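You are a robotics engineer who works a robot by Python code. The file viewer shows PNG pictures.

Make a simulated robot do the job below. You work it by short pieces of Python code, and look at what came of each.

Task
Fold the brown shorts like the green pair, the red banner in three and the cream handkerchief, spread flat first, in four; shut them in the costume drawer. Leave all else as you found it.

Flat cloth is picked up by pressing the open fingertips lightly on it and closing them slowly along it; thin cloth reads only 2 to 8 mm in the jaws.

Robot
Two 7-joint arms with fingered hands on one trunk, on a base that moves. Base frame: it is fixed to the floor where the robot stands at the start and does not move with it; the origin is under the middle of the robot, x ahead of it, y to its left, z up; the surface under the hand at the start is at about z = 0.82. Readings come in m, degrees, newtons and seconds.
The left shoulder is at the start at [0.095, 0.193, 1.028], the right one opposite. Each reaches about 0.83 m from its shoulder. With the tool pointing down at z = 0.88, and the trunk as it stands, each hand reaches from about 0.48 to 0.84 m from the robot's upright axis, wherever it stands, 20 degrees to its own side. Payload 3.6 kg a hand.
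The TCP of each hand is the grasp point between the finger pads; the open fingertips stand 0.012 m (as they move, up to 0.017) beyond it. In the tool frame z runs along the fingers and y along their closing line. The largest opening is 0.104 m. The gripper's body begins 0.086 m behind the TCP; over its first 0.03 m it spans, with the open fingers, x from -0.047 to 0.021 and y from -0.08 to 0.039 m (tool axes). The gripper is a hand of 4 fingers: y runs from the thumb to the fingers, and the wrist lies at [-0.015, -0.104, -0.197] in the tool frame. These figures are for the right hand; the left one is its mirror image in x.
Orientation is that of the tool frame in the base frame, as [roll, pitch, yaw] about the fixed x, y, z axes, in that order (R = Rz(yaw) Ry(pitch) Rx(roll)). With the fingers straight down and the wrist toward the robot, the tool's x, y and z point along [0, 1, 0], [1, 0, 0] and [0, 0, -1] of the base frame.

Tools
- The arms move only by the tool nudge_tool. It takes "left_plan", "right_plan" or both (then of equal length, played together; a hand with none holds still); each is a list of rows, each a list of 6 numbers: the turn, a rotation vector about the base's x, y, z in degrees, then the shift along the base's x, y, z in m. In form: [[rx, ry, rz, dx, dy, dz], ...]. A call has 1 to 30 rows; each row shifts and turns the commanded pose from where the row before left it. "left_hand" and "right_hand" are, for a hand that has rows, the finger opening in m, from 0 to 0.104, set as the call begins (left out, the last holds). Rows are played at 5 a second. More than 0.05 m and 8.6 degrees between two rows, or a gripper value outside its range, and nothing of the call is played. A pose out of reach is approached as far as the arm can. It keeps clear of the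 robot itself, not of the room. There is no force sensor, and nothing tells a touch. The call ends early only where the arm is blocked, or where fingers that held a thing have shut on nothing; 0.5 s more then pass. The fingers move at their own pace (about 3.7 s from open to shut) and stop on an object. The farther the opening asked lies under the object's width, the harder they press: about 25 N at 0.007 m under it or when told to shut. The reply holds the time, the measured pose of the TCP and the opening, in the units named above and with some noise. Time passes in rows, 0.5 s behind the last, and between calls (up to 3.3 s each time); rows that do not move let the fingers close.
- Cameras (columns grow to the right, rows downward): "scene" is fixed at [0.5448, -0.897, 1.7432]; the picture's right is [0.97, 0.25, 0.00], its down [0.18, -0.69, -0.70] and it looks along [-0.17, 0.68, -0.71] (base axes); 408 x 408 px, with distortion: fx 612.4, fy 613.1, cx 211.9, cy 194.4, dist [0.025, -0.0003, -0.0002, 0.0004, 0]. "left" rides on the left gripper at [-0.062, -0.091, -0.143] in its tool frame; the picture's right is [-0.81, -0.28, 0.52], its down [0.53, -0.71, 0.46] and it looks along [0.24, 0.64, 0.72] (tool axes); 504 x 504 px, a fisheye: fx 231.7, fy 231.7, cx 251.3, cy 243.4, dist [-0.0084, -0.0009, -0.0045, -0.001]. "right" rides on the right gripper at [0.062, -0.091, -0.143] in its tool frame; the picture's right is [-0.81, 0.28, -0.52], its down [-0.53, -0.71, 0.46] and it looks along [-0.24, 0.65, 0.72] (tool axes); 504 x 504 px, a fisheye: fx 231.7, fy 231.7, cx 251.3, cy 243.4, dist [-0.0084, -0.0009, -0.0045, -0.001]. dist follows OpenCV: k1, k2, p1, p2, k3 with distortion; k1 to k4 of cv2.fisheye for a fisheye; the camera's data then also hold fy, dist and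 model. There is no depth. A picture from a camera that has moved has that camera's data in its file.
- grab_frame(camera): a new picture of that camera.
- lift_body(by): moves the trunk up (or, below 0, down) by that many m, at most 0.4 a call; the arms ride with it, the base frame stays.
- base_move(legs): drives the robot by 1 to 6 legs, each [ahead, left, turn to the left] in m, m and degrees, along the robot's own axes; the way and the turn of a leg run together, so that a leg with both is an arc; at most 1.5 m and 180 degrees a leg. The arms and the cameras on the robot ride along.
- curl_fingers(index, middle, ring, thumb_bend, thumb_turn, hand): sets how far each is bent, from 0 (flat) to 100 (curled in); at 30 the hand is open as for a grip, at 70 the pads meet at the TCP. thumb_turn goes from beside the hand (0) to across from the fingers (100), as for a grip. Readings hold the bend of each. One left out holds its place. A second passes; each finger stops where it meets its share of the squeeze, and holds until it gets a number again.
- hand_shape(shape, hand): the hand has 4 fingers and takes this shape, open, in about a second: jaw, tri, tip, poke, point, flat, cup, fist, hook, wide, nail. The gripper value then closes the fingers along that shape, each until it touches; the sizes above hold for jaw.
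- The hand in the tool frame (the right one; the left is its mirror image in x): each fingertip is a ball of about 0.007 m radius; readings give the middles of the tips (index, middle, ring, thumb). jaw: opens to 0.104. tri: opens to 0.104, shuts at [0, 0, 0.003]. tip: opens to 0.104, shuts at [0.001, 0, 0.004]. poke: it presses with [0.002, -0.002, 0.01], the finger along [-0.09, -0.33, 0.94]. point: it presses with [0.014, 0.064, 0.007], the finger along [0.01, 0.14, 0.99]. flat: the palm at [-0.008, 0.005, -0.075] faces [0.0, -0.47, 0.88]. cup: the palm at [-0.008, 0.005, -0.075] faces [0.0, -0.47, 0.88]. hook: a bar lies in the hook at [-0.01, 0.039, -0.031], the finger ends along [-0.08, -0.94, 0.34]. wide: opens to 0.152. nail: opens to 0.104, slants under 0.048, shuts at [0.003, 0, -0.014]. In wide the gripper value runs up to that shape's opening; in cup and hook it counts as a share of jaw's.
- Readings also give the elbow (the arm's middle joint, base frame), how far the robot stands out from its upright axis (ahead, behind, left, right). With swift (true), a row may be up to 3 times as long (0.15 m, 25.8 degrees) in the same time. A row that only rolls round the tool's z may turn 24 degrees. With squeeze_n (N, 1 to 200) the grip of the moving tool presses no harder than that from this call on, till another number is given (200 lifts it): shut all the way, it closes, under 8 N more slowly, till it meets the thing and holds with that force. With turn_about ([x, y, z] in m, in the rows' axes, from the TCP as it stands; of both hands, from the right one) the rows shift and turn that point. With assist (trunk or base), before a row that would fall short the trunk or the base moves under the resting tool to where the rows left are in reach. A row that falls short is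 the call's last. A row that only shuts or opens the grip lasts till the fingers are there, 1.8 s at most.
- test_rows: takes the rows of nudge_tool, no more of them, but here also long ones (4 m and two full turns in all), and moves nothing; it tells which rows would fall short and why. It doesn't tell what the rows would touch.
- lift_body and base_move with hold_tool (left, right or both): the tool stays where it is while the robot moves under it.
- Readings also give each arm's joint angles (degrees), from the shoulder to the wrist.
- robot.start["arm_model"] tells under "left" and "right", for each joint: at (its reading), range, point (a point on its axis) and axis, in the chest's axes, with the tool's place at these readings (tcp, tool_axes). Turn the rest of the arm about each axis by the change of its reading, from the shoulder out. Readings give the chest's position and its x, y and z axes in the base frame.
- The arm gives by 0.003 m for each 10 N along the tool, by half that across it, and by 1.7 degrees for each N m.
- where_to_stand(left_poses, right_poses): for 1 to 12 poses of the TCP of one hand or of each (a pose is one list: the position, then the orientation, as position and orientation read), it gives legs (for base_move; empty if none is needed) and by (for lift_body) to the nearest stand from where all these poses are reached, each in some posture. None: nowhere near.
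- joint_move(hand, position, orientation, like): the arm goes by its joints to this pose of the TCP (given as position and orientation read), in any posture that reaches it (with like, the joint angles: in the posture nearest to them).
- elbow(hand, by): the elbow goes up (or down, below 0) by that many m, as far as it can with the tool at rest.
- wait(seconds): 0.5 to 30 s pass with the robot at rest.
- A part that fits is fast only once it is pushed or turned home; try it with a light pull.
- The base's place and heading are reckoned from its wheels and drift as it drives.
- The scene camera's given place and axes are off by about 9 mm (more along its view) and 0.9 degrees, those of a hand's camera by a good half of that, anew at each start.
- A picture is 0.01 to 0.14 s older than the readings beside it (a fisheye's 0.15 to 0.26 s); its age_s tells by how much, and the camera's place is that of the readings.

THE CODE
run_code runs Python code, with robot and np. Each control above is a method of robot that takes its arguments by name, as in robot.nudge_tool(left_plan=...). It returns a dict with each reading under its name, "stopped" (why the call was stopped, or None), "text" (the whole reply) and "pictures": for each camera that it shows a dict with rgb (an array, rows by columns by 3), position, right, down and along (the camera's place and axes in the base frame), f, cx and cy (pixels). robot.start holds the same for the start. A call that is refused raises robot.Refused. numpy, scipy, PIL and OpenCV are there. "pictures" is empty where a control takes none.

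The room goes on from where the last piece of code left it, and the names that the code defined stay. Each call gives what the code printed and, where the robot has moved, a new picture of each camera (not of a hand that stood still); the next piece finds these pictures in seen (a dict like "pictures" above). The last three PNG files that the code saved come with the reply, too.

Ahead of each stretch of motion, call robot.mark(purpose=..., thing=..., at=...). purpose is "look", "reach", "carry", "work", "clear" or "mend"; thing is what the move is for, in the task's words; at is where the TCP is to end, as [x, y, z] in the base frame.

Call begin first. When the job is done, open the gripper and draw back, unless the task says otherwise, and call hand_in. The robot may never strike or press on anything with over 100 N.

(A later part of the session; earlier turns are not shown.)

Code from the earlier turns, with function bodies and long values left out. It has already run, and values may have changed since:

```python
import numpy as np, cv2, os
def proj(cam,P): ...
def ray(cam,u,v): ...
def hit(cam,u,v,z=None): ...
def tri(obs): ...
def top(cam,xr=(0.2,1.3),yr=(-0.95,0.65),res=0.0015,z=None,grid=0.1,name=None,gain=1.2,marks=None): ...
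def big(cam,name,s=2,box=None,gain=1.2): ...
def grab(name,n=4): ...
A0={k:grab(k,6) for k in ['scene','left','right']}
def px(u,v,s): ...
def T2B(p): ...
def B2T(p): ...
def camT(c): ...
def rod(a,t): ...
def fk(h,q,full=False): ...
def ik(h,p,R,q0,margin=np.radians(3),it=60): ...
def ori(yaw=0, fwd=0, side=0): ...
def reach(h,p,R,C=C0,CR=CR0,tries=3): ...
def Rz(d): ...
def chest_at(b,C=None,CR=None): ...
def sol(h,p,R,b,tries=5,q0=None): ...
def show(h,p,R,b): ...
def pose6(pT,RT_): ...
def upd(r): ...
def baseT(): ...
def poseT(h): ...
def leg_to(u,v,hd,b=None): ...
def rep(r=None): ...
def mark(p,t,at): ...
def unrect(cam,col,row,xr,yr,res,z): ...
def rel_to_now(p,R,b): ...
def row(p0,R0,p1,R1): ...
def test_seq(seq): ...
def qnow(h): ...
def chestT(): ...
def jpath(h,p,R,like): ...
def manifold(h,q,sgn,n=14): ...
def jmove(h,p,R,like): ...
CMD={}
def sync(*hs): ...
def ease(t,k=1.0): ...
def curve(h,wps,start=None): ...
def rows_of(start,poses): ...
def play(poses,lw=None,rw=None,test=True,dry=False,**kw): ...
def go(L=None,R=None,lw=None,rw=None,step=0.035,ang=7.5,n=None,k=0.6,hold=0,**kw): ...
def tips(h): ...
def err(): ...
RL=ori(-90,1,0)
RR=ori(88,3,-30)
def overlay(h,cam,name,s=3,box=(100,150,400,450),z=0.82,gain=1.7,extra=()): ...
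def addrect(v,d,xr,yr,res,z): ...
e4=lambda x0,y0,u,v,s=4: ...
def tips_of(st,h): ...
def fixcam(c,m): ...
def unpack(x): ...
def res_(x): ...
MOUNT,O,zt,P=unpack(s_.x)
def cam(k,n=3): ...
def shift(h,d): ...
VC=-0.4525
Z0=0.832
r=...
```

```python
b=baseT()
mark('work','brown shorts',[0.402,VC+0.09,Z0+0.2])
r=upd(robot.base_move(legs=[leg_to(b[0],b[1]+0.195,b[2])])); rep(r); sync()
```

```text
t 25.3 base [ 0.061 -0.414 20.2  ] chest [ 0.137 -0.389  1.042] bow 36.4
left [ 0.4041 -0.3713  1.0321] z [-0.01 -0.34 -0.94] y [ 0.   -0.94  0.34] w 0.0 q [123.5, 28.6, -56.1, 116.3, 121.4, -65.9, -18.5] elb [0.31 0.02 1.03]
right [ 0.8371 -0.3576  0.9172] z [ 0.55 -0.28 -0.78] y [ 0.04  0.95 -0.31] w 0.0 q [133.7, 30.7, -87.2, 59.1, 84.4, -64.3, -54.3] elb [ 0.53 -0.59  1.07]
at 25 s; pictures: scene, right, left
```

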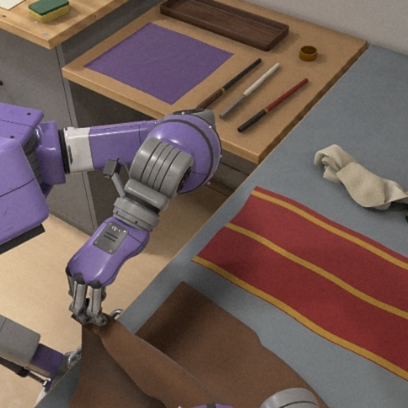

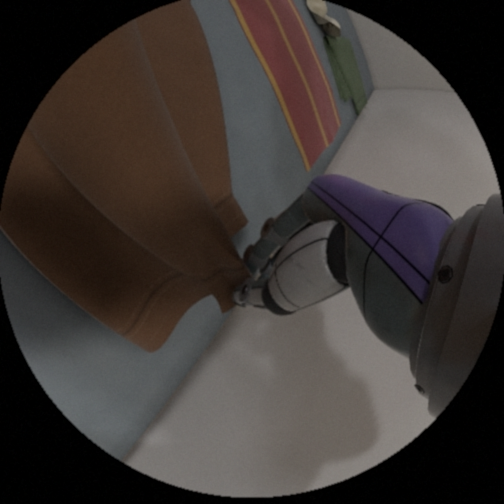

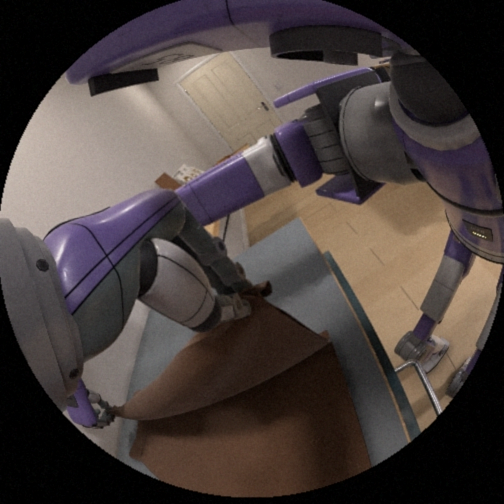

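```python
big(cam('scene'),'a.png',s=4,box=(30,240,330,408),gain=1.5); big(cam('right'),'b.png',s=3,box=(0,0,360,400),gain=1.9); big(cam('left'),'c.png',s=3,box=(60,220,420,504),gain=1.6)
```

```text
at 26 s; pictures: a.png, b.png, c.png
```

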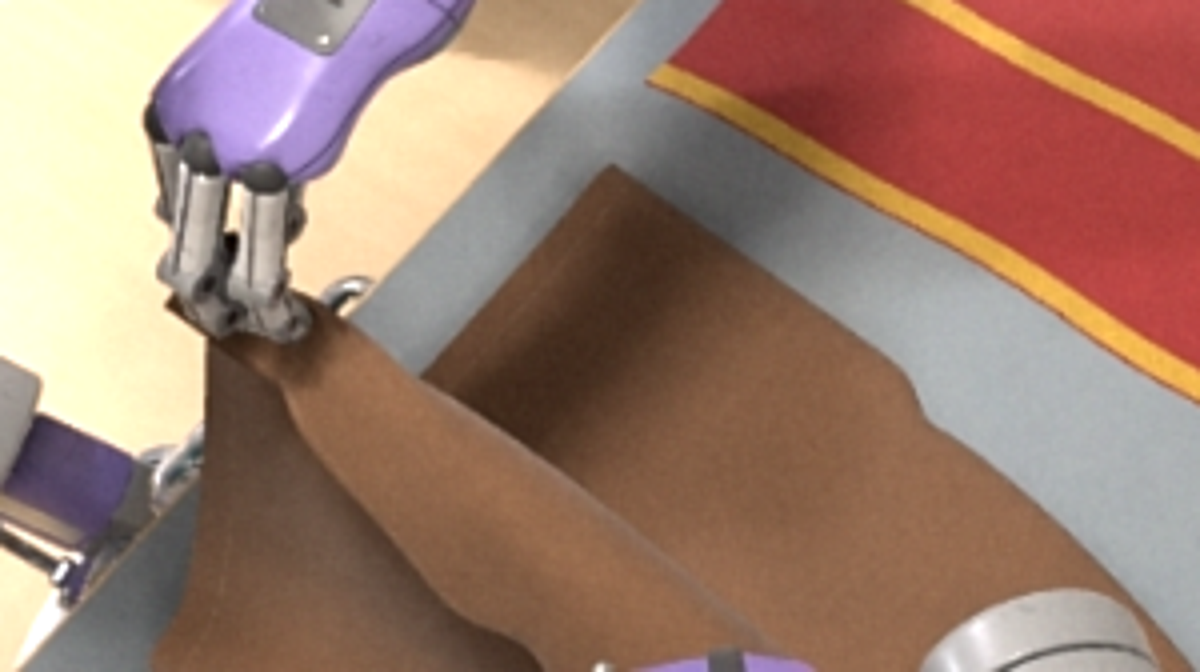

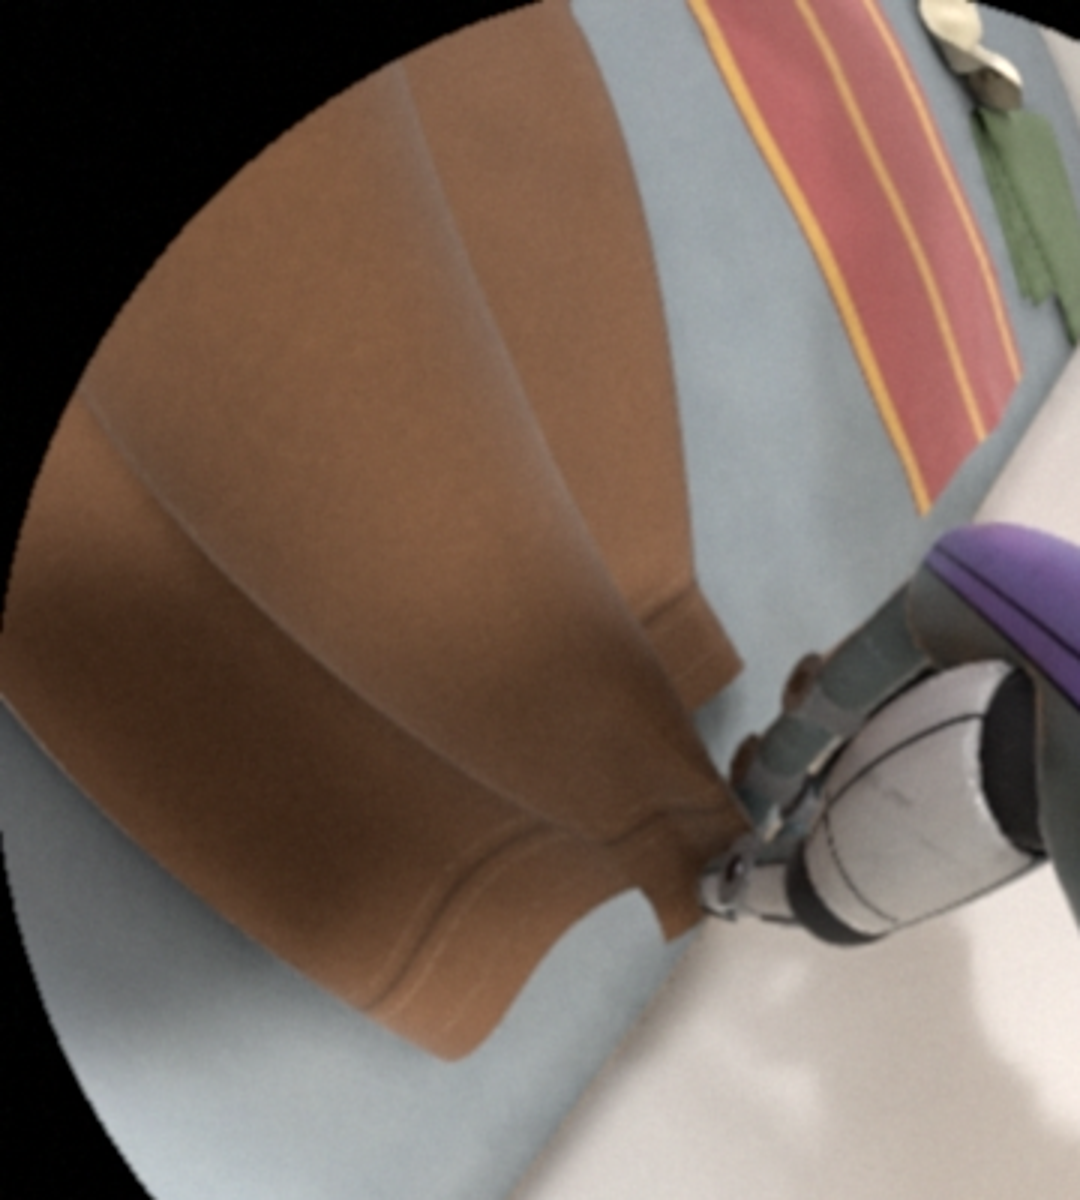

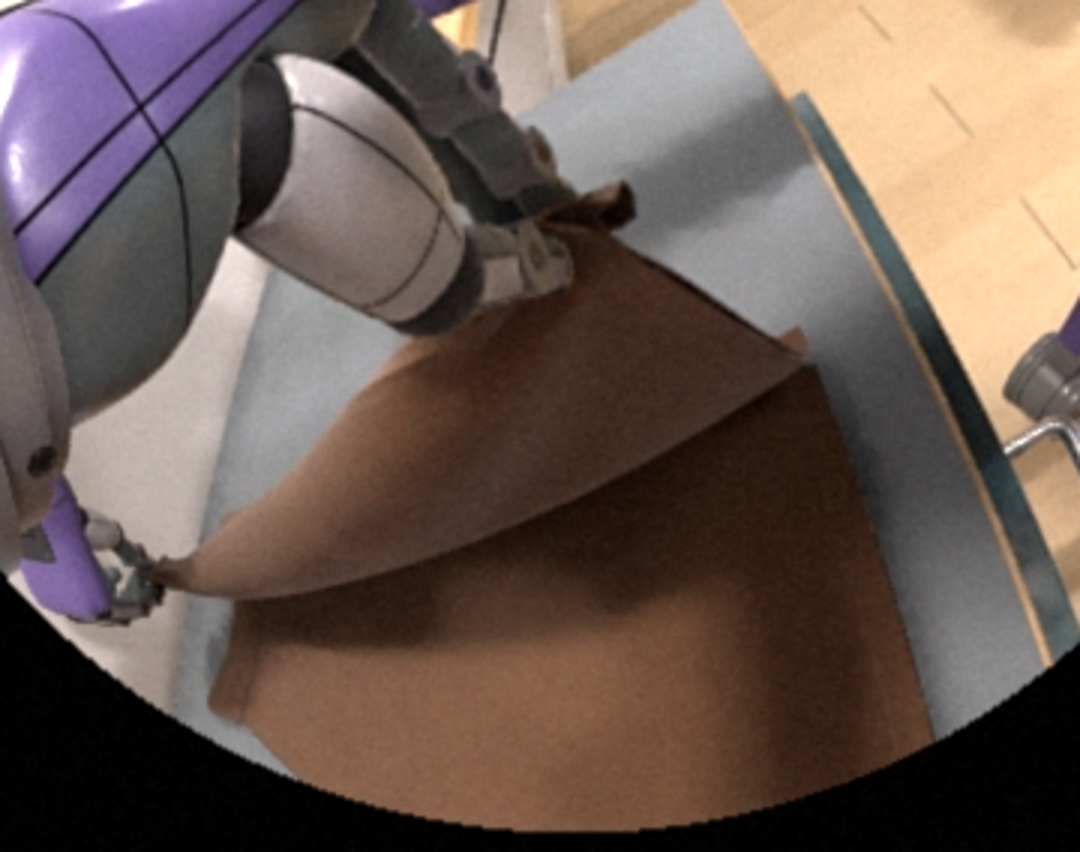

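```python
Lw=[([0.405,VC+0.17,Z0+0.15],ori(-90,30,0)),([0.406,VC+0.23,Z0+0.08],ori(-90,40,0)),([0.407,VC+0.258,Z0+0.018],ori(-90,48,0))]
Rw=[([0.838,VC+0.115,Z0+0.065],ori(88,-25,-36)),([0.838,VC+0.133,Z0+0.04],ori(88,-32,-38)),([0.838,VC+0.145,Z0+0.02],ori(88,-38,-40))]
go(L=Lw+[([0.407,VC+0.34,Z0+0.02],ori(-90,30,0))],R=Rw+[([0.838,VC+0.22,Z0+0.02],ori(88,-15,-42))],dry=True)
```

```text
N 16
TEST: every row is in reach
left fingertips at the last pose, as now bent (base frame): [[0.337, -0.246, 0.85], [0.352, -0.253, 0.851], [0.371, -0.254, 0.852], [0.349, -0.237, 0.843]]
right fingertips at the last pose, as now bent (base frame): [[0.707, -0.499, 0.842], [0.719, -0.504, 0.853], [0.729, -0.509, 0.869], [0.705, -0.514, 0.849]]
at 26 s; pictures: scene
```

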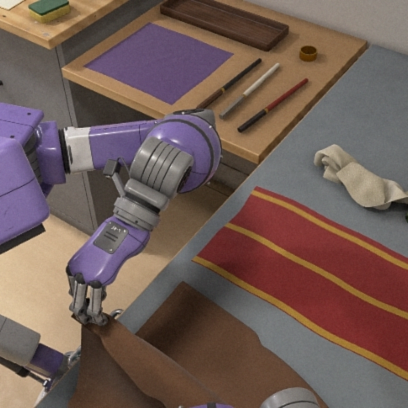

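```python
Lw=[([0.405,VC+0.17,Z0+0.15],ori(-90,29,0)),([0.406,VC+0.23,Z0+0.08],ori(-90,37,0)),([0.407,VC+0.26,Z0+0.02],ori(-90,42,0))]
Rw=[([0.838,VC+0.115,Z0+0.065],ori(88,-24,-36)),([0.838,VC+0.133,Z0+0.042],ori(88,-29,-37)),([0.838,VC+0.146,Z0+0.022],ori(88,-33,-38))]
mark('work','brown shorts',Lw[-1][0])
r=go(L=Lw,R=Rw,step=0.03); err()
big(cam('scene'),'a.png',s=4,box=(30,240,330,408),gain=1.5)
```

```text
left err [ 0.1  1.5 -0.1] rot [0.1 0.2 0.2] w 0.0 bend [71.0, 70.0, 71.0, 67.0, 100.0] tipz [0.8434 0.8441 0.8441 0.8344]
right err [-0.2  1.2 -0. ] rot [ 0.  -0.1 -0.2] w 0.0 bend [69.0, 70.0, 72.0, 70.0, 100.0] tipz [0.8361 0.8464 0.8615 0.8477]
at 29 s; pictures: scene, right, left, a.png
```

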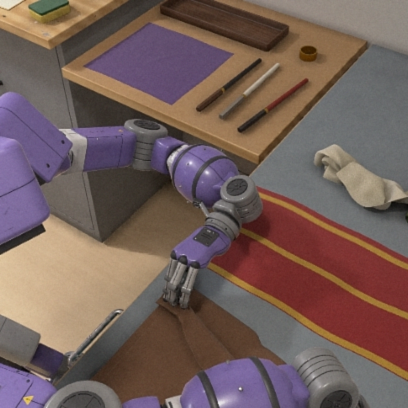

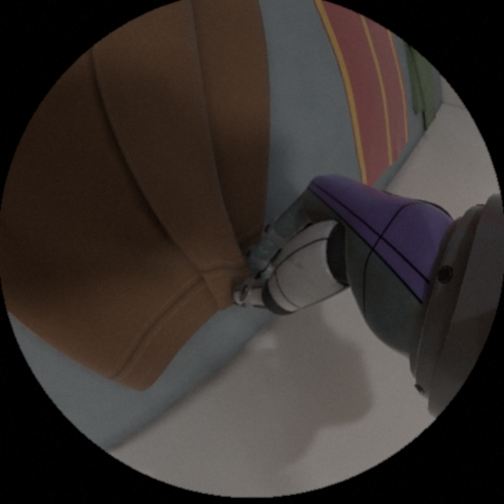

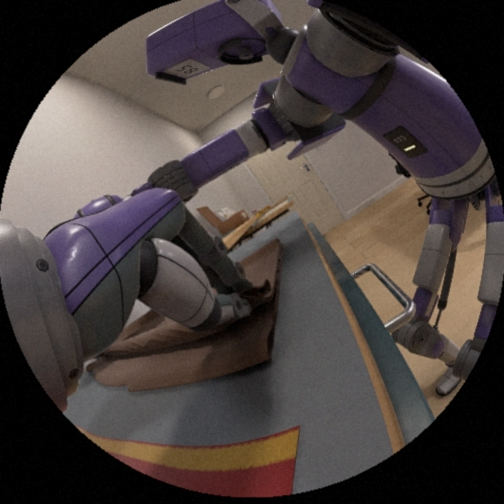

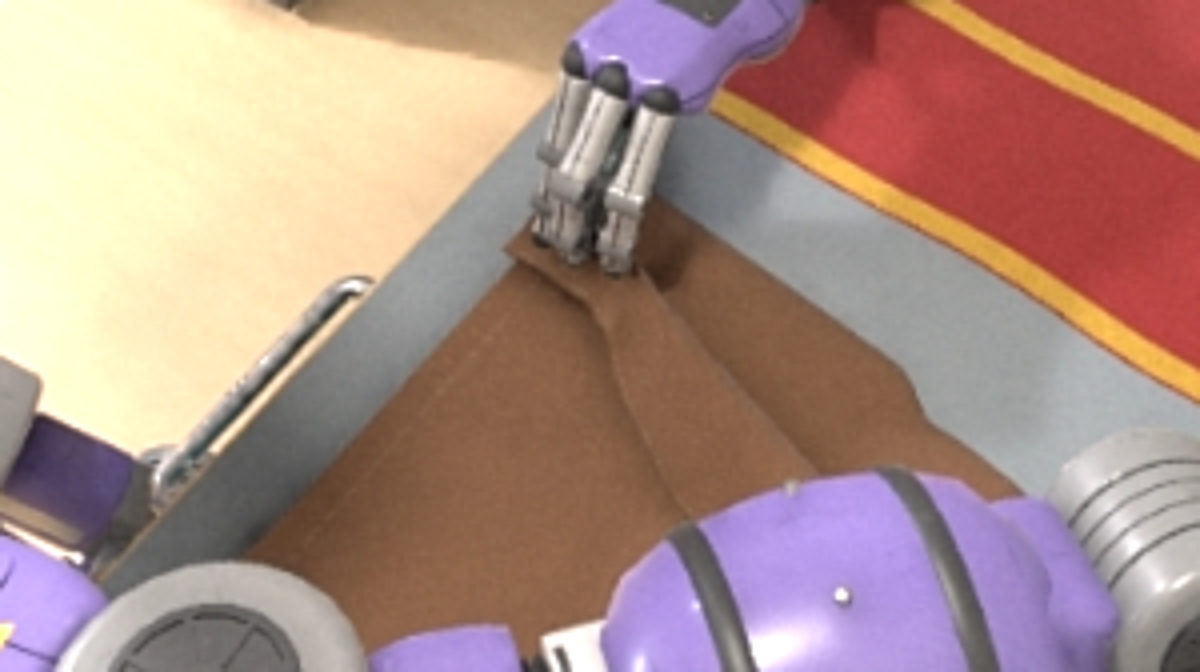

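```python
mark('clear','brown shorts',[0.407,VC+0.35,0.87])
pl,pr=CMD['left'][0].copy(),CMD['right'][0].copy()
Ls=[];Rs=[]
for i,(dv,f) in enumerate([(0,0),(0.001,0.05),(0.003,0.12),(0.008,0.22),(0.016,0.35),(0.026,0.5),(0.037,0.63),(0.049,0.75),(0.061,0.85),(0.073,0.93),(0.085,1),(0.095,1)]):
    Ls.append((pl+[0,dv,-0.004*f+0.01*max(0,i-9)],ori(-90,42-34*f,0))); Rs.append((pr+[0,dv*0.92,-0.005*f+0.01*max(0,i-9)],ori(88,-33+27*f,-38-4*f)))
r=play({'left':Ls,'right':Rs},lw=0.02,rw=0.02); err()
big(cam('scene'),'a.png',s=4,box=(30,240,330,408),gain=1.5)
```

```text
left err [-0.5  1.1 -0.1] rot [-0.4 -0.2  0.2] w 0.0206 bend [62.0, 62.0, 63.0, 62.0, 100.0] tipz [0.8595 0.8592 0.8644 0.856 ]
right err [-0.3  0.8  0.2] rot [ 0.   0.1 -0. ] w 0.0202 bend [62.0, 62.0, 62.0, 62.0, 100.0] tipz [0.8541 0.8654 0.8779 0.8628]
at 33 s; pictures: scene, right, left, a.png
```

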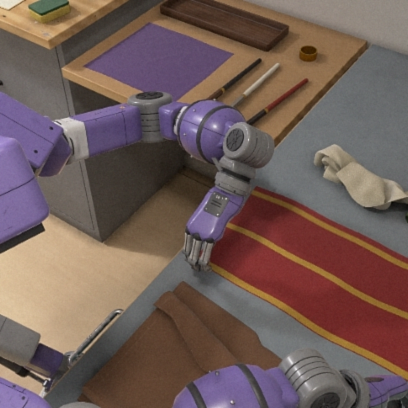

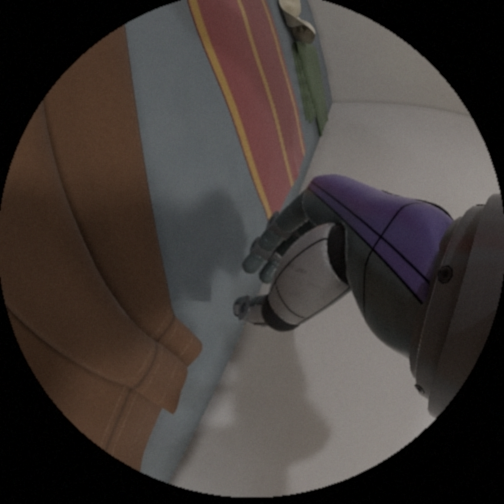

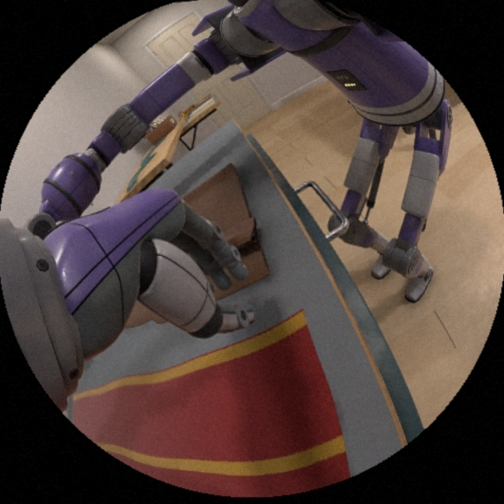

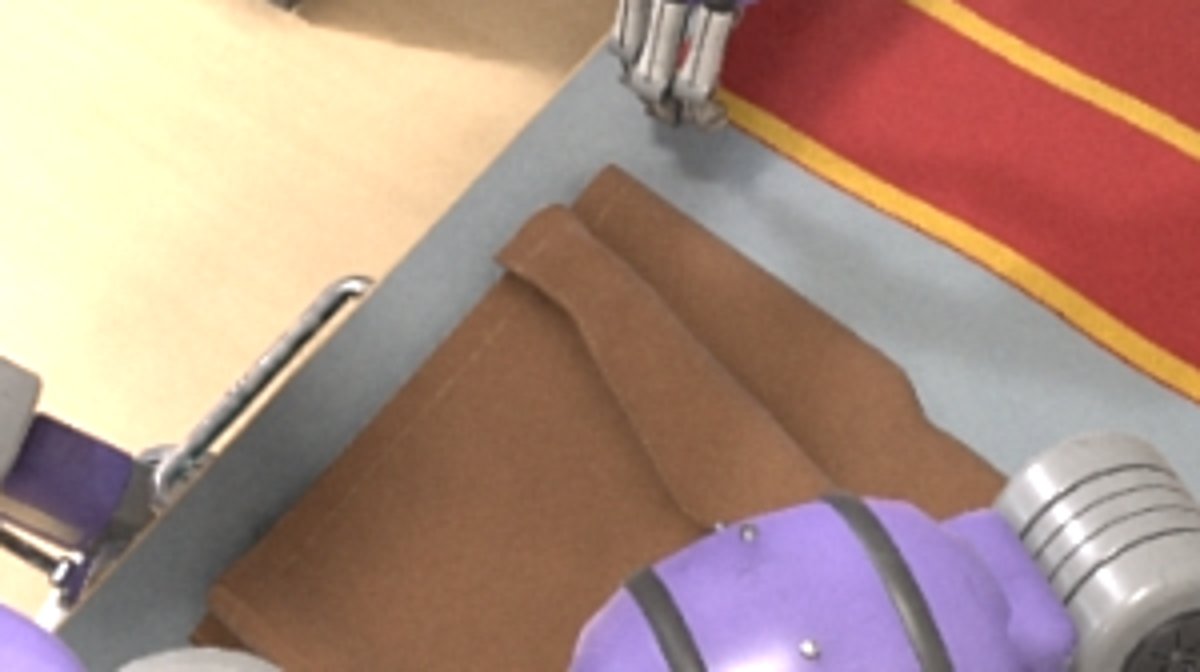

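```python
cs,cr_,cl=cam('scene'),cam('right'),cam('left')
top(cs,xr=(0.3,0.9),yr=(-0.55,0.0),res=0.0007,z=0.83,name='a.png',gain=1.5,grid=0.05)
top(cr_,xr=(0.3,0.95),yr=(-0.55,0.0),res=0.0007,z=0.83,name='b.png',gain=1.9,grid=0.05)
big(cl,'c.png',s=7,box=(170,150,320,310),gain=1.7)
```

```text
at 33 s; pictures: a.png, b.png, c.png
```

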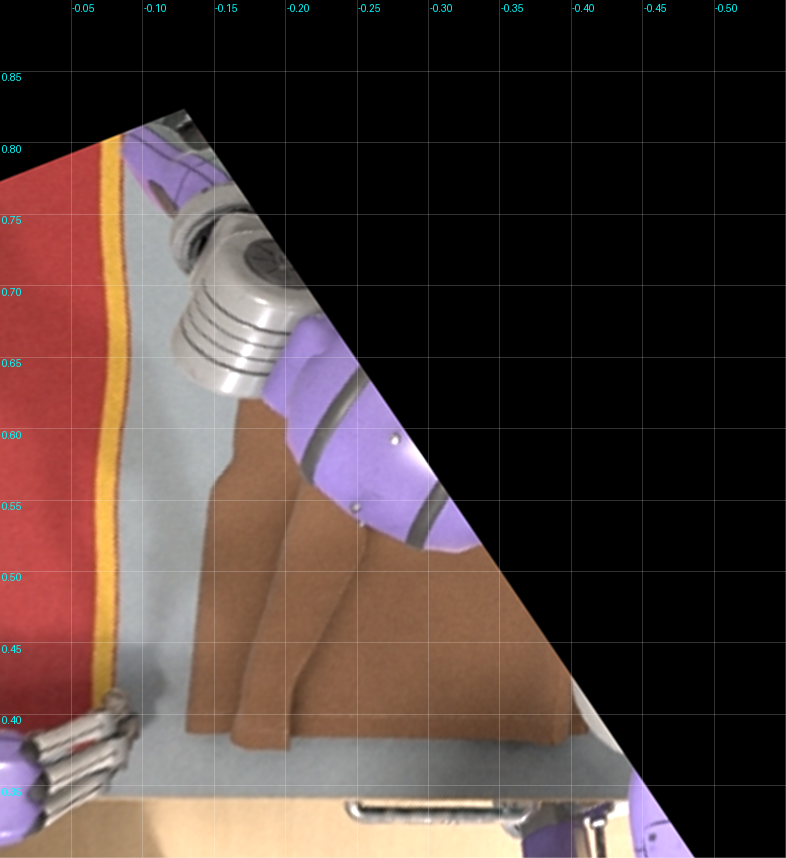

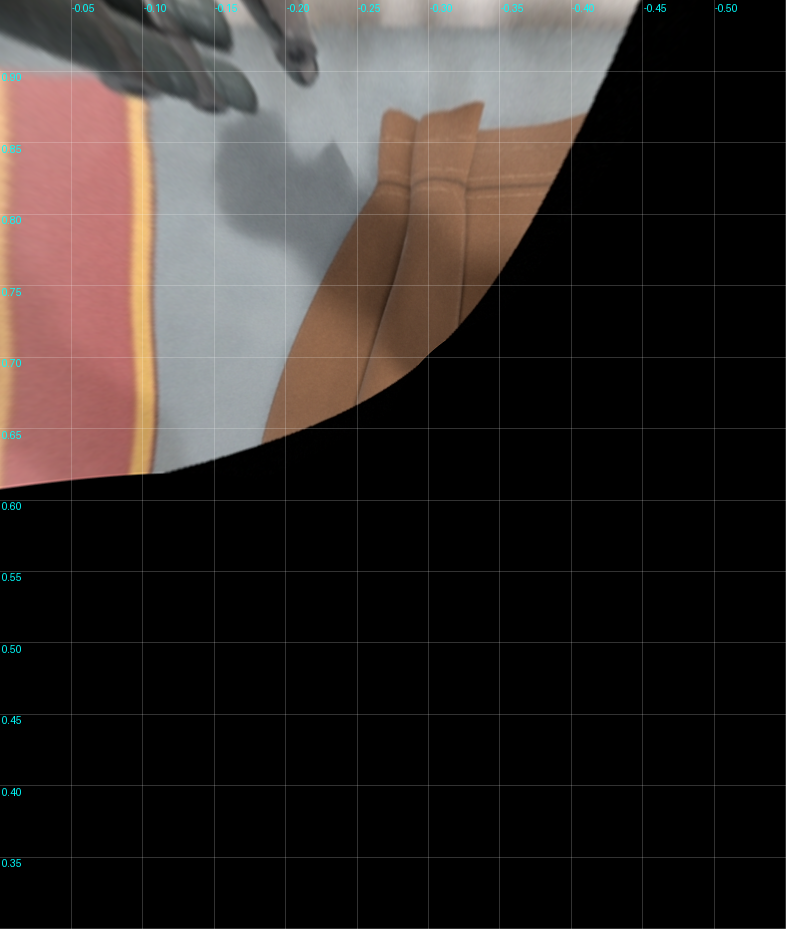

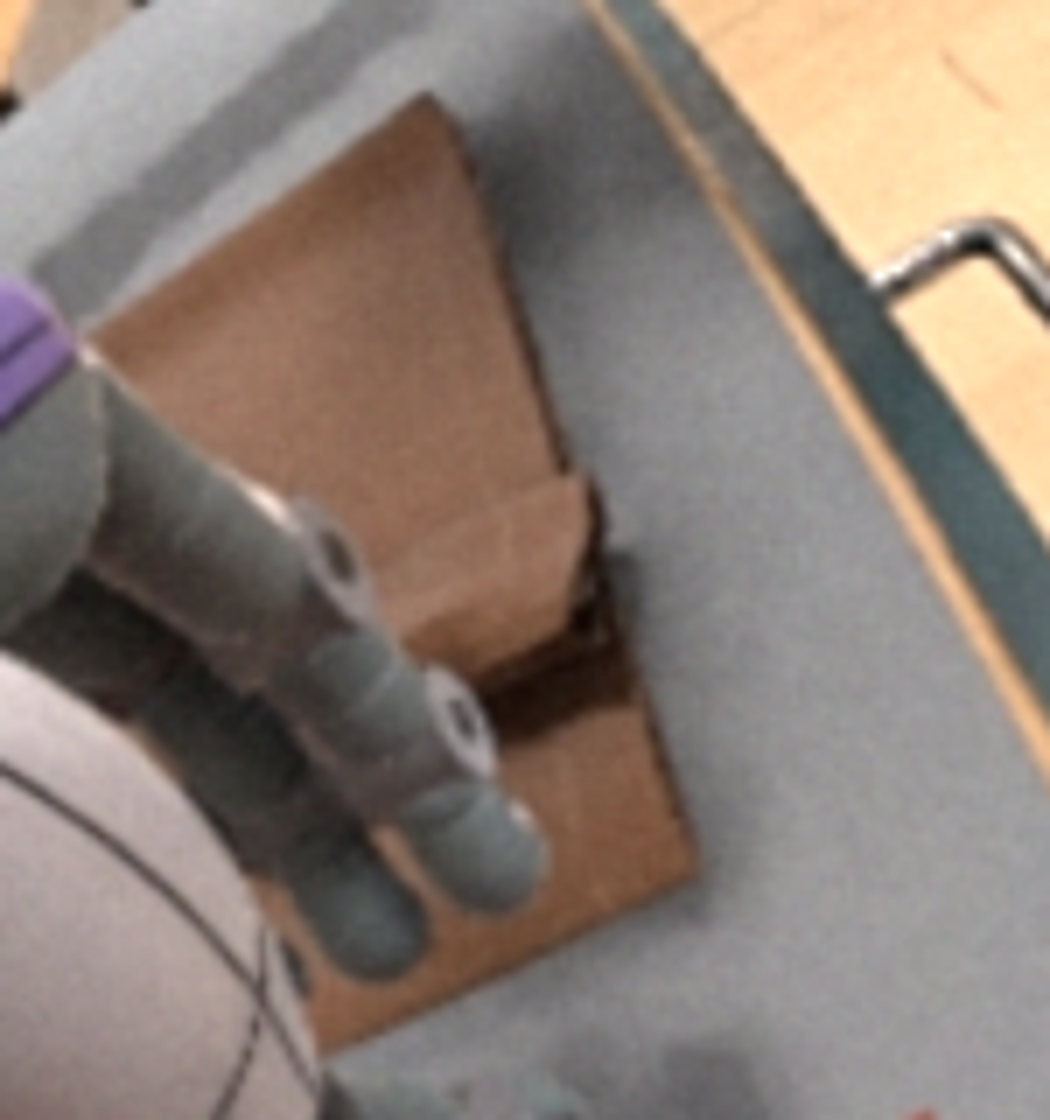

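```python
RL=ori(-95,0,0); RR=ori(85,2,-25)
mark('mend','brown shorts',[0.52,-0.15,0.84])
r=go(L=[([0.47,-0.22,0.885],ori(-93,3,0)),([0.515,-0.278,0.862],RL),([0.515,-0.28,0.8395],RL)],R=[([0.77,-0.31,0.885],ori(86,0,-32)),([0.715,-0.348,0.862],RR),([0.715,-0.35,0.8405],RR)],lw=0.0,rw=0.0,step=0.03); err()
overlay('left',cam('left'),'a.png',s=3,box=(130,180,380,430),z=None); overlay('right',cam('right'),'b.png',s=3,box=(110,160,360,410),z=None)
```

```text
left err [0.2 1.  0.2] rot [-0.2 -0.2  0.3] w 0.0 bend [70.0, 71.0, 71.0, 70.0, 100.0] tipz [0.8283 0.8288 0.8326 0.8298]
right err [-0.4  0.5  0.5] rot [ 0.1  0.1 -0. ] w 0.0 bend [69.0, 71.0, 71.0, 71.0, 100.0] tipz [0.8269 0.8346 0.8455 0.8321]
at 36 s; pictures: scene, right, left, a.png, b.png
```

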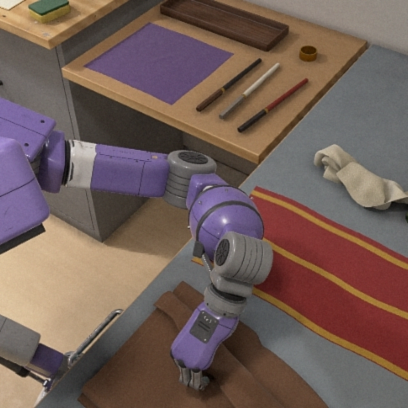

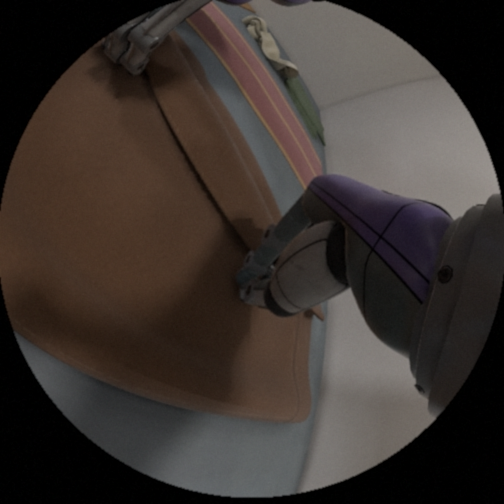

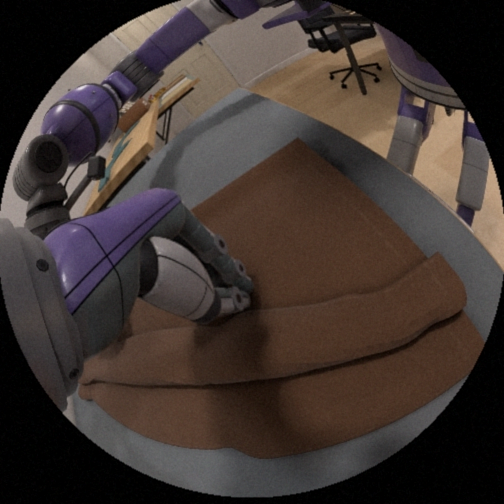

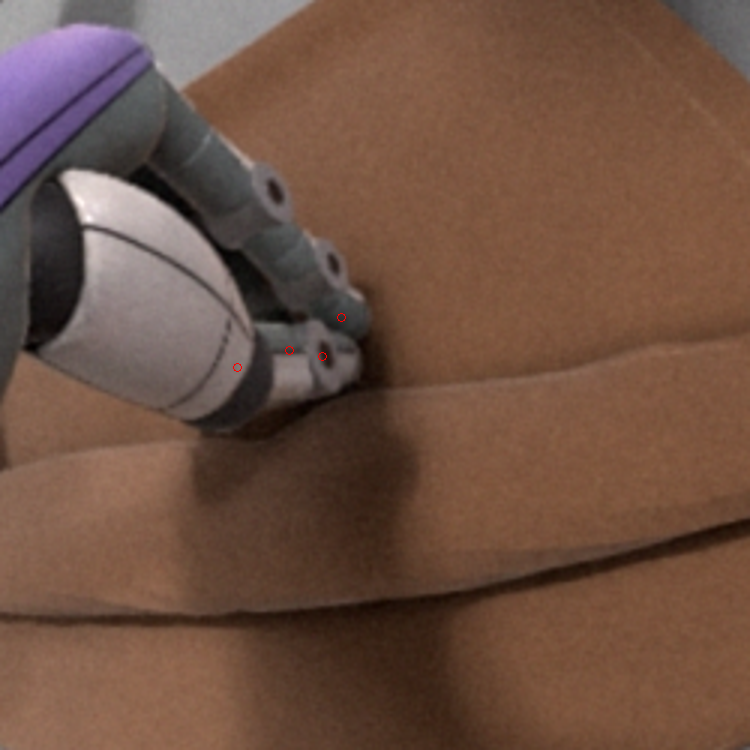

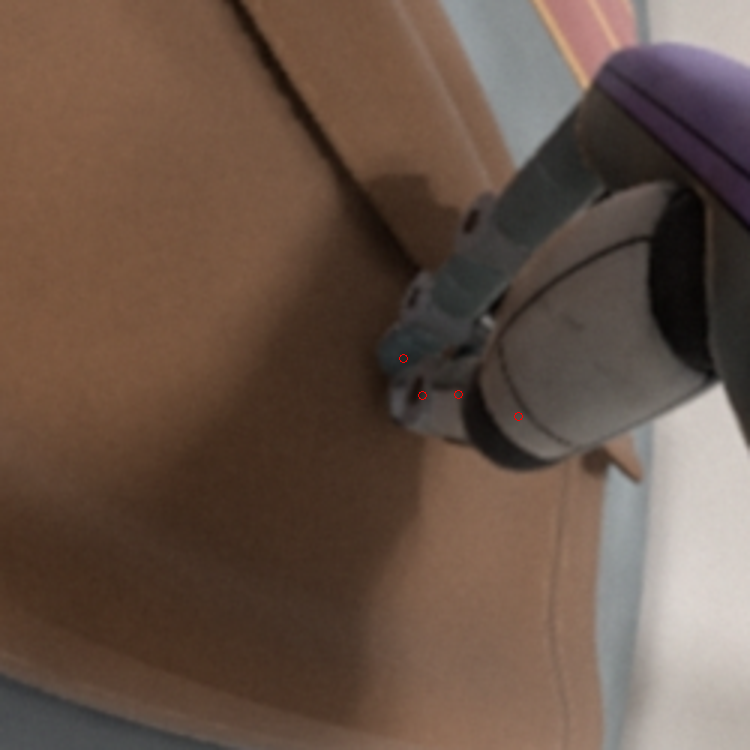

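```python
r=go(L=[([0.515,-0.265,0.8405],RL),([0.517,-0.20,0.8415],RL),([0.52,-0.15,0.845],RL),([0.52,-0.13,0.875],RL)],R=[([0.715,-0.335,0.8435],RR),([0.717,-0.27,0.8445],RR),([0.72,-0.215,0.848],RR),([0.72,-0.195,0.878],RR)],step=0.018); err()
```

```text
left err [-0.4  0.9 -0.1] rot [-0.3 -0.2  0.2] w 0.0 bend [71.0, 71.0, 71.0, 74.0, 100.0] tipz [0.8651 0.8642 0.8678 0.8679]
right err [-0.1  0.8  0.1] rot [0.  0.2 0. ] w 0.0 bend [69.0, 71.0, 71.0, 71.0, 100.0] tipz [0.8632 0.8728 0.8823 0.8701]
at 39 s; pictures: scene, right, left
```

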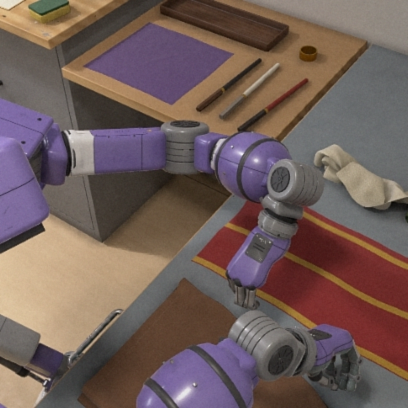

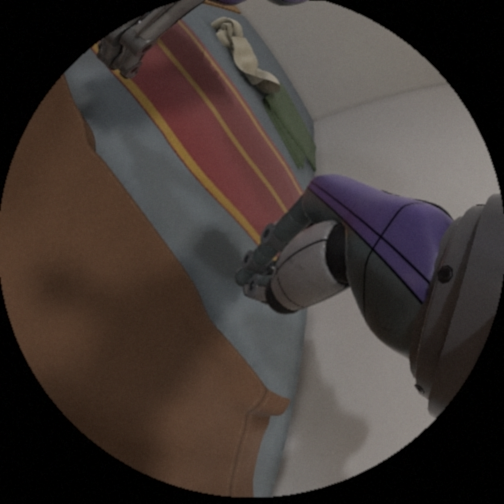

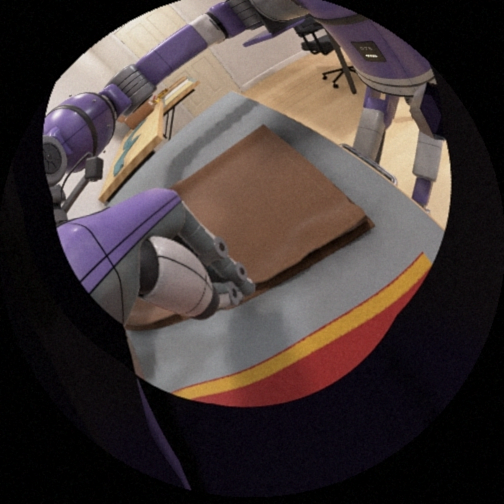

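```python
rep()
cs,cr_,cl=cam('scene'),cam('right'),cam('left')
top(cl,xr=(0.3,0.95),yr=(-0.55,0.0),res=0.0007,z=0.827,name='a.png',gain=1.3,grid=0.05)
top(cr_,xr=(0.3,0.95),yr=(-0.55,0.0),res=0.0007,z=0.827,name='b.png',gain=1.9,grid=0.05)
big(cl,'c.png',s=5,box=(200,110,420,330),gain=1.4)
```

```text
t 39.2 base [ 0.061 -0.413 20.2  ] chest [ 0.137 -0.388  1.043] bow 36.3
left [ 0.5196 -0.1291  0.8749] z [ 0.   -0.01 -1.  ] y [-0.08 -1.    0.01] w 0.0 q [110.8, 35.4, -56.7, 82.0, 109.3, -98.2, -65.5] elb [0.28 0.04 0.97]
right [ 0.7199 -0.1942  0.8781] z [ 0.42 -0.   -0.91] y [0.09 1.   0.03] w 0.0 q [126.4, 25.7, -84.7, 79.0, 74.3, -52.0, -15.2] elb [ 0.53 -0.57  1.03]
at 39 s; pictures: a.png, b.png, c.png
```

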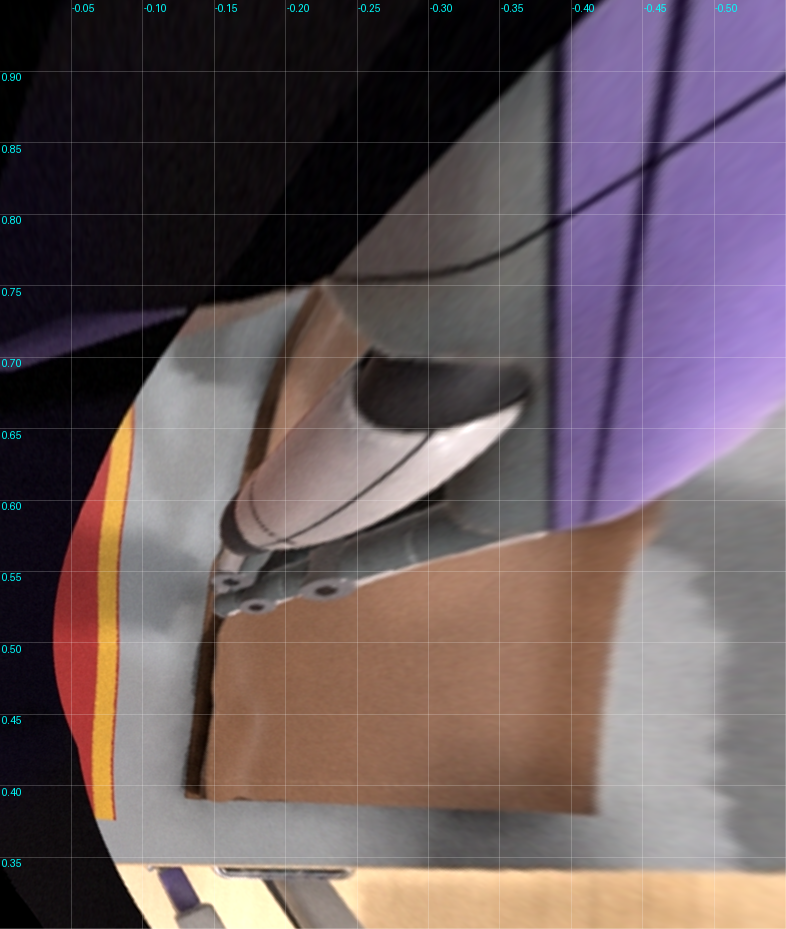

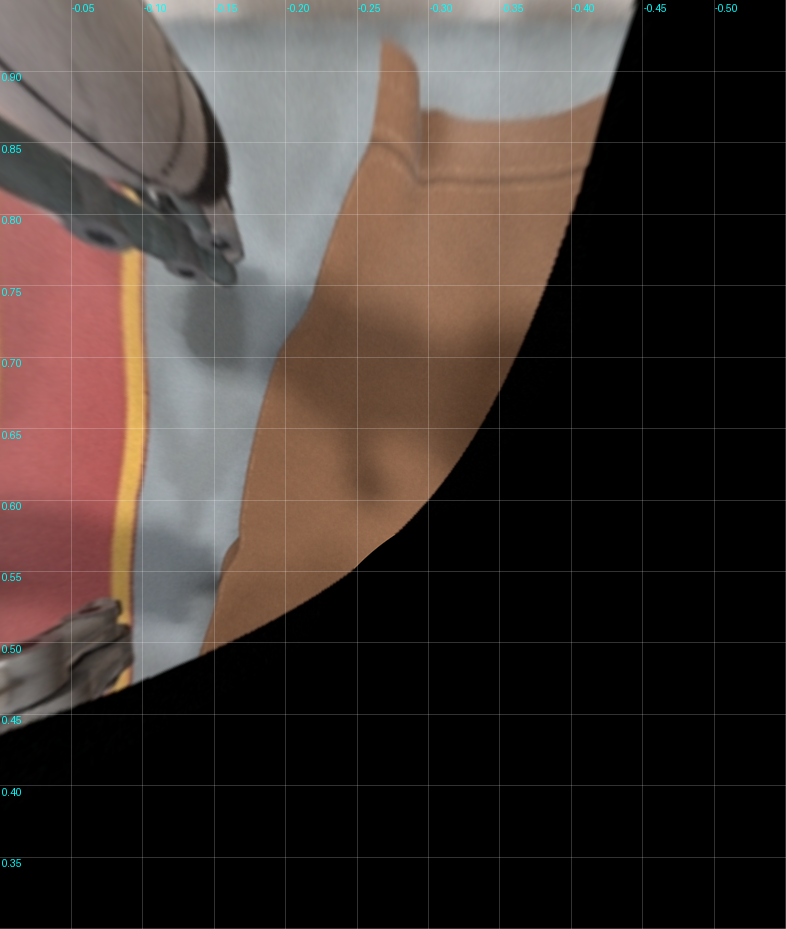

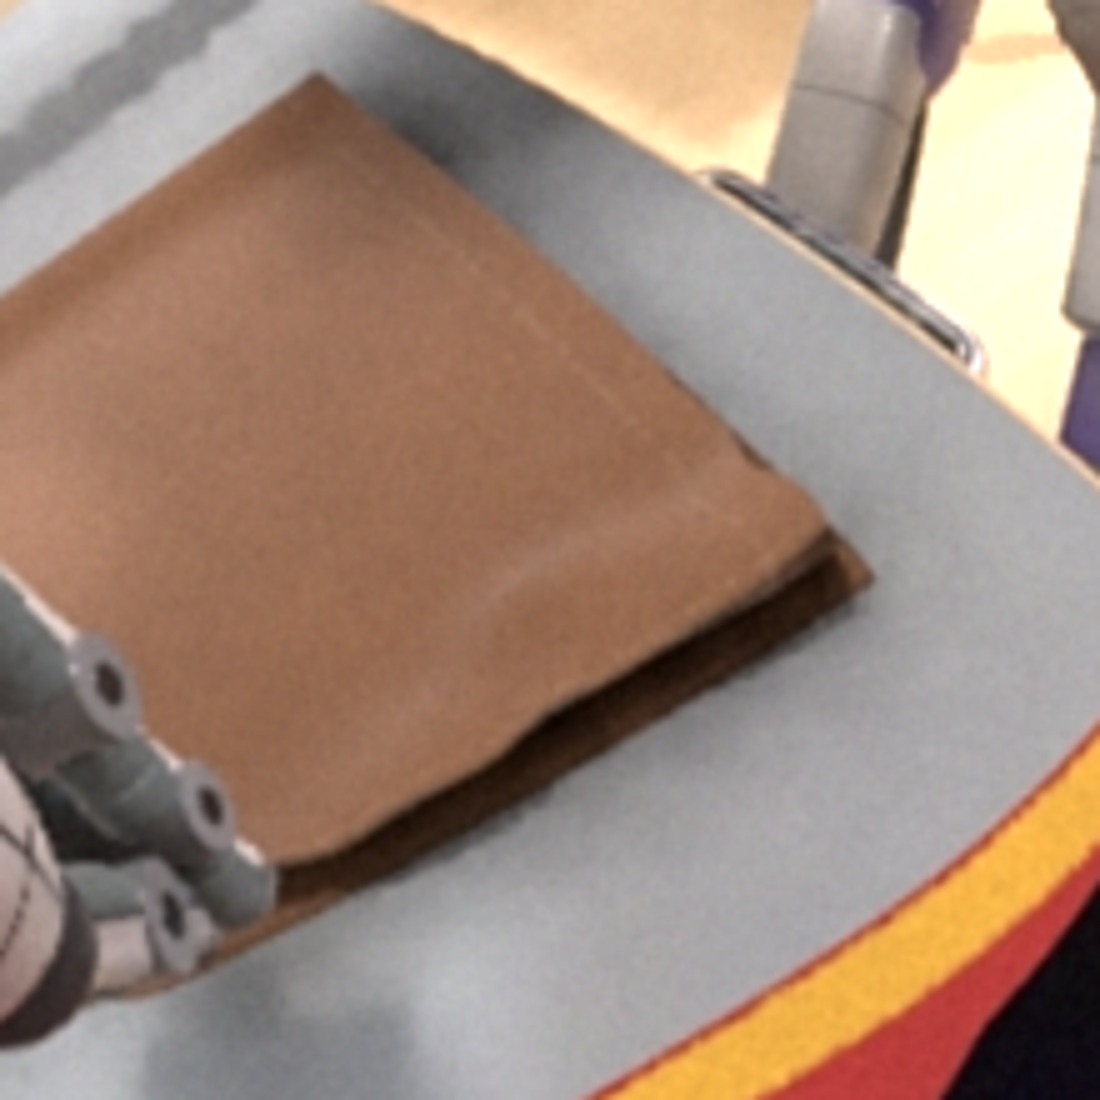

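```python
gL,gR=fixcam(camT(A0['left']),MOUNT['left']),fixcam(camT(A0['right']),MOUNT['right'])
pl_=lambda u,v:e4(190,100,u,v,6); pr_=lambda u,v:e4(0,40,u,v,6)
for n,a,b in [('waist centre',(205,273),(950,150)),('waist outer',(541,125),(1128,308)),('band outer',(553,165),(1060,320)),('hem up',(777,127),(1131,440)),('hem low',(831,137),(1126,478)),('fold centre',(118,660),(472,200))]:
    p,e=tri([(gL,*pl_(*a)),(gR,*pr_(*b))]); print(n,np.round(p,3),np.round(e,4),'| at z',np.round(hit(gL,*pl_(*a),0.828),3),np.round(hit(gR,*pr_(*b),0.828),3))
top(gL,xr=(0.6,1.0),yr=(0.15,0.62),res=0.0006,z=0.828,name='a.png',gain=1.8,grid=0.05)
top(gR,xr=(0.6,1.0),yr=(0.15,0.62),res=0.0006,z=0.828,name='b.png',gain=2.0,grid=0.05)
```

```text
waist centre [0.945 0.519 0.829] [0.0002 0.0002] | at z [0.947 0.52  0.828] [0.947 0.521 0.828]
waist outer [0.936 0.335 0.828] [0.0001 0.0001] | at z [0.936 0.335 0.828] [0.936 0.335 0.828]
band outer [0.895 0.333 0.827] [0.0015 0.0015] | at z [0.896 0.333 0.828] [0.891 0.329 0.828]
hem up [0.863 0.237 0.826] [0.001 0.001] | at z [0.857 0.237 0.828] [0.861 0.236 0.828]
hem low [0.847 0.219 0.822] [0.001 0.001] | at z [0.836 0.219 0.828] [0.841 0.213 0.828]
fold centre [0.678 0.519 0.838] [0.0043 0.0043] | at z [0.696 0.533 0.828] [0.681 0.534 0.828]
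at 39 s; pictures: a.png, b.png
```

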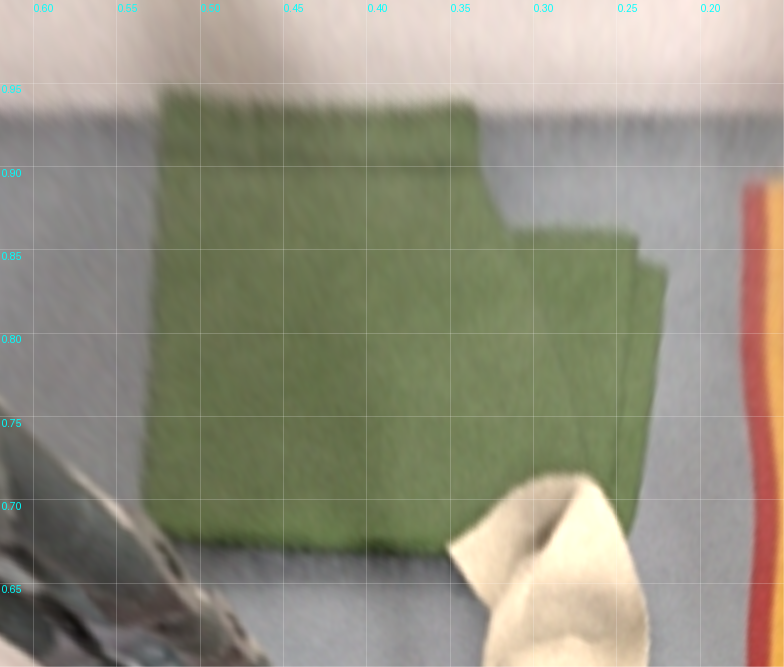

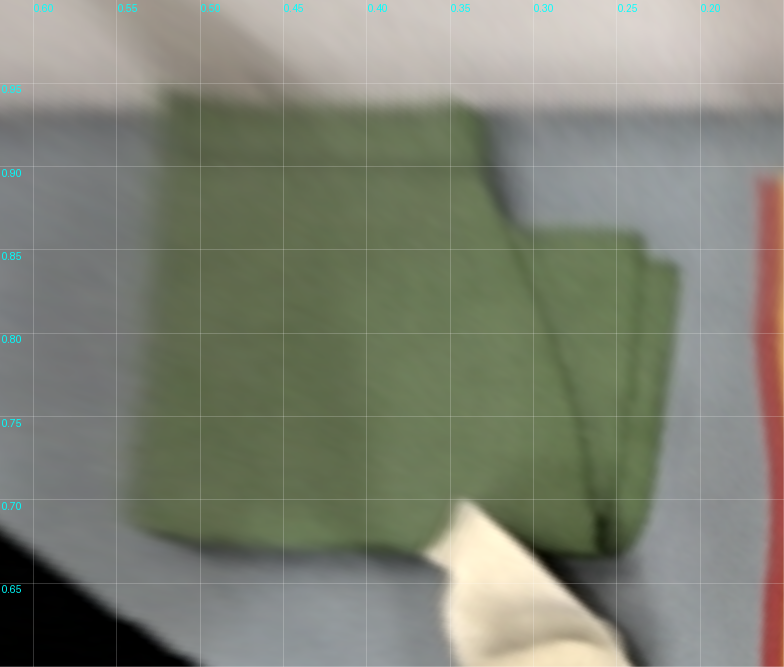

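```python
def mir(yaw,fwd,side): return ori(-yaw,fwd,-side),ori(yaw,fwd,side)
def both(u,z,yaw,fwd,side,vl,vr):
    a,b_=mir(yaw,fwd,side); return ([u,vl,z],a),([u,vr,z],b_)
vl,vr=-0.288,-0.432
print(mir(15,0,10)[1][:,2])
for ub,ride in [(0.16,0.32),(0.14,0.32)]:
    b0=(ub,-0.36,0); b1=(ub-ride,-0.36,0)
    seq=[(b0,*both(0.76,0.93,15,0,10,vl+0.04,vr-0.04)),(b0,*both(0.845,0.832,15,-8,10,vl,vr)),(b0,*both(0.822,0.834,15,-22,10,vl,vr)),(b0,*both(0.76,0.96,15,10,10,vl,vr)),(b1,*both(0.385,0.85,15,45,10,vl,vr)),(b1,*both(0.31,0.84,15,20,10,vl,vr))]
    print(test_seq(seq).split('\nleft fing')[0])
```

```text
[-0.04494346  0.16773126 -0.98480775]
left hand would fall short: row 6 (row 6: joint 4 at its end (1 is at the shoulder); short by 0.017 m and 5.0 degrees; the last pose is in reach with the trunk moved by 0.05 m; with assist the robot looks for a place from which the rows are in reach)
right hand would fall short: row 6 (row 6: joint 4 at its end (1 is at the shoulder); short by 0.016 m and 5.0 degrees; the last pose is in reach with the trunk moved by 0.05 m; with assist the robot looks for a place from which the rows are in reach)
every row is in reach
at 39 s; pictures: scene
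```

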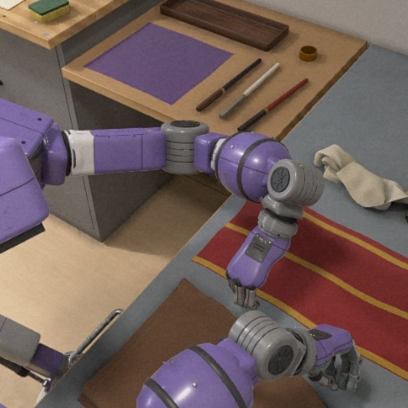

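```python
b0=(0.14,-0.36,0)
a,b_=both(0.76,0.93,15,0,10,vl+0.03,vr-0.03)
mark('reach','brown shorts',[0.845,vr,0.832])
r=go(L=[rel_to_now(*a,b0)],R=[rel_to_now(*b_,b0)],lw=0.042,rw=0.042,step=0.045,ang=8.3)
r=upd(robot.base_move(legs=[leg_to(*b0)])); rep(r); sync()
cs,cr_,cl=cam('scene'),cam('right'),cam('left')
top(cl,xr=(0.55,0.97),yr=(-0.55,0.0),res=0.0006,z=0.827,name='a.png',gain=1.5,grid=0.05)
top(cr_,xr=(0.55,0.97),yr=(-0.55,0.0),res=0.0006,z=0.827,name='b.png',gain=1.7,grid=0.05)
```

```text
t 44.8 base [ 0.139 -0.365 -0.2  ] chest [ 0.221 -0.363  1.042] bow 36.4
left [ 0.7614 -0.2613  0.9298] z [-0.04 -0.17 -0.98] y [ 0.97 -0.26  0.  ] w 0.0429 q [119.4, 40.9, -63.1, 96.2, 70.8, -77.7, 40.6] elb [0.49 0.01 1.01]
right [ 0.7601 -0.4655  0.93  ] z [-0.04  0.17 -0.98] y [ 0.97  0.25 -0.  ] w 0.0429 q [130.5, 42.4, -79.2, 95.7, 77.6, -68.9, 43.8] elb [ 0.48 -0.75  1.05]
at 45 s; pictures: scene, right, left, a.png, b.png
```

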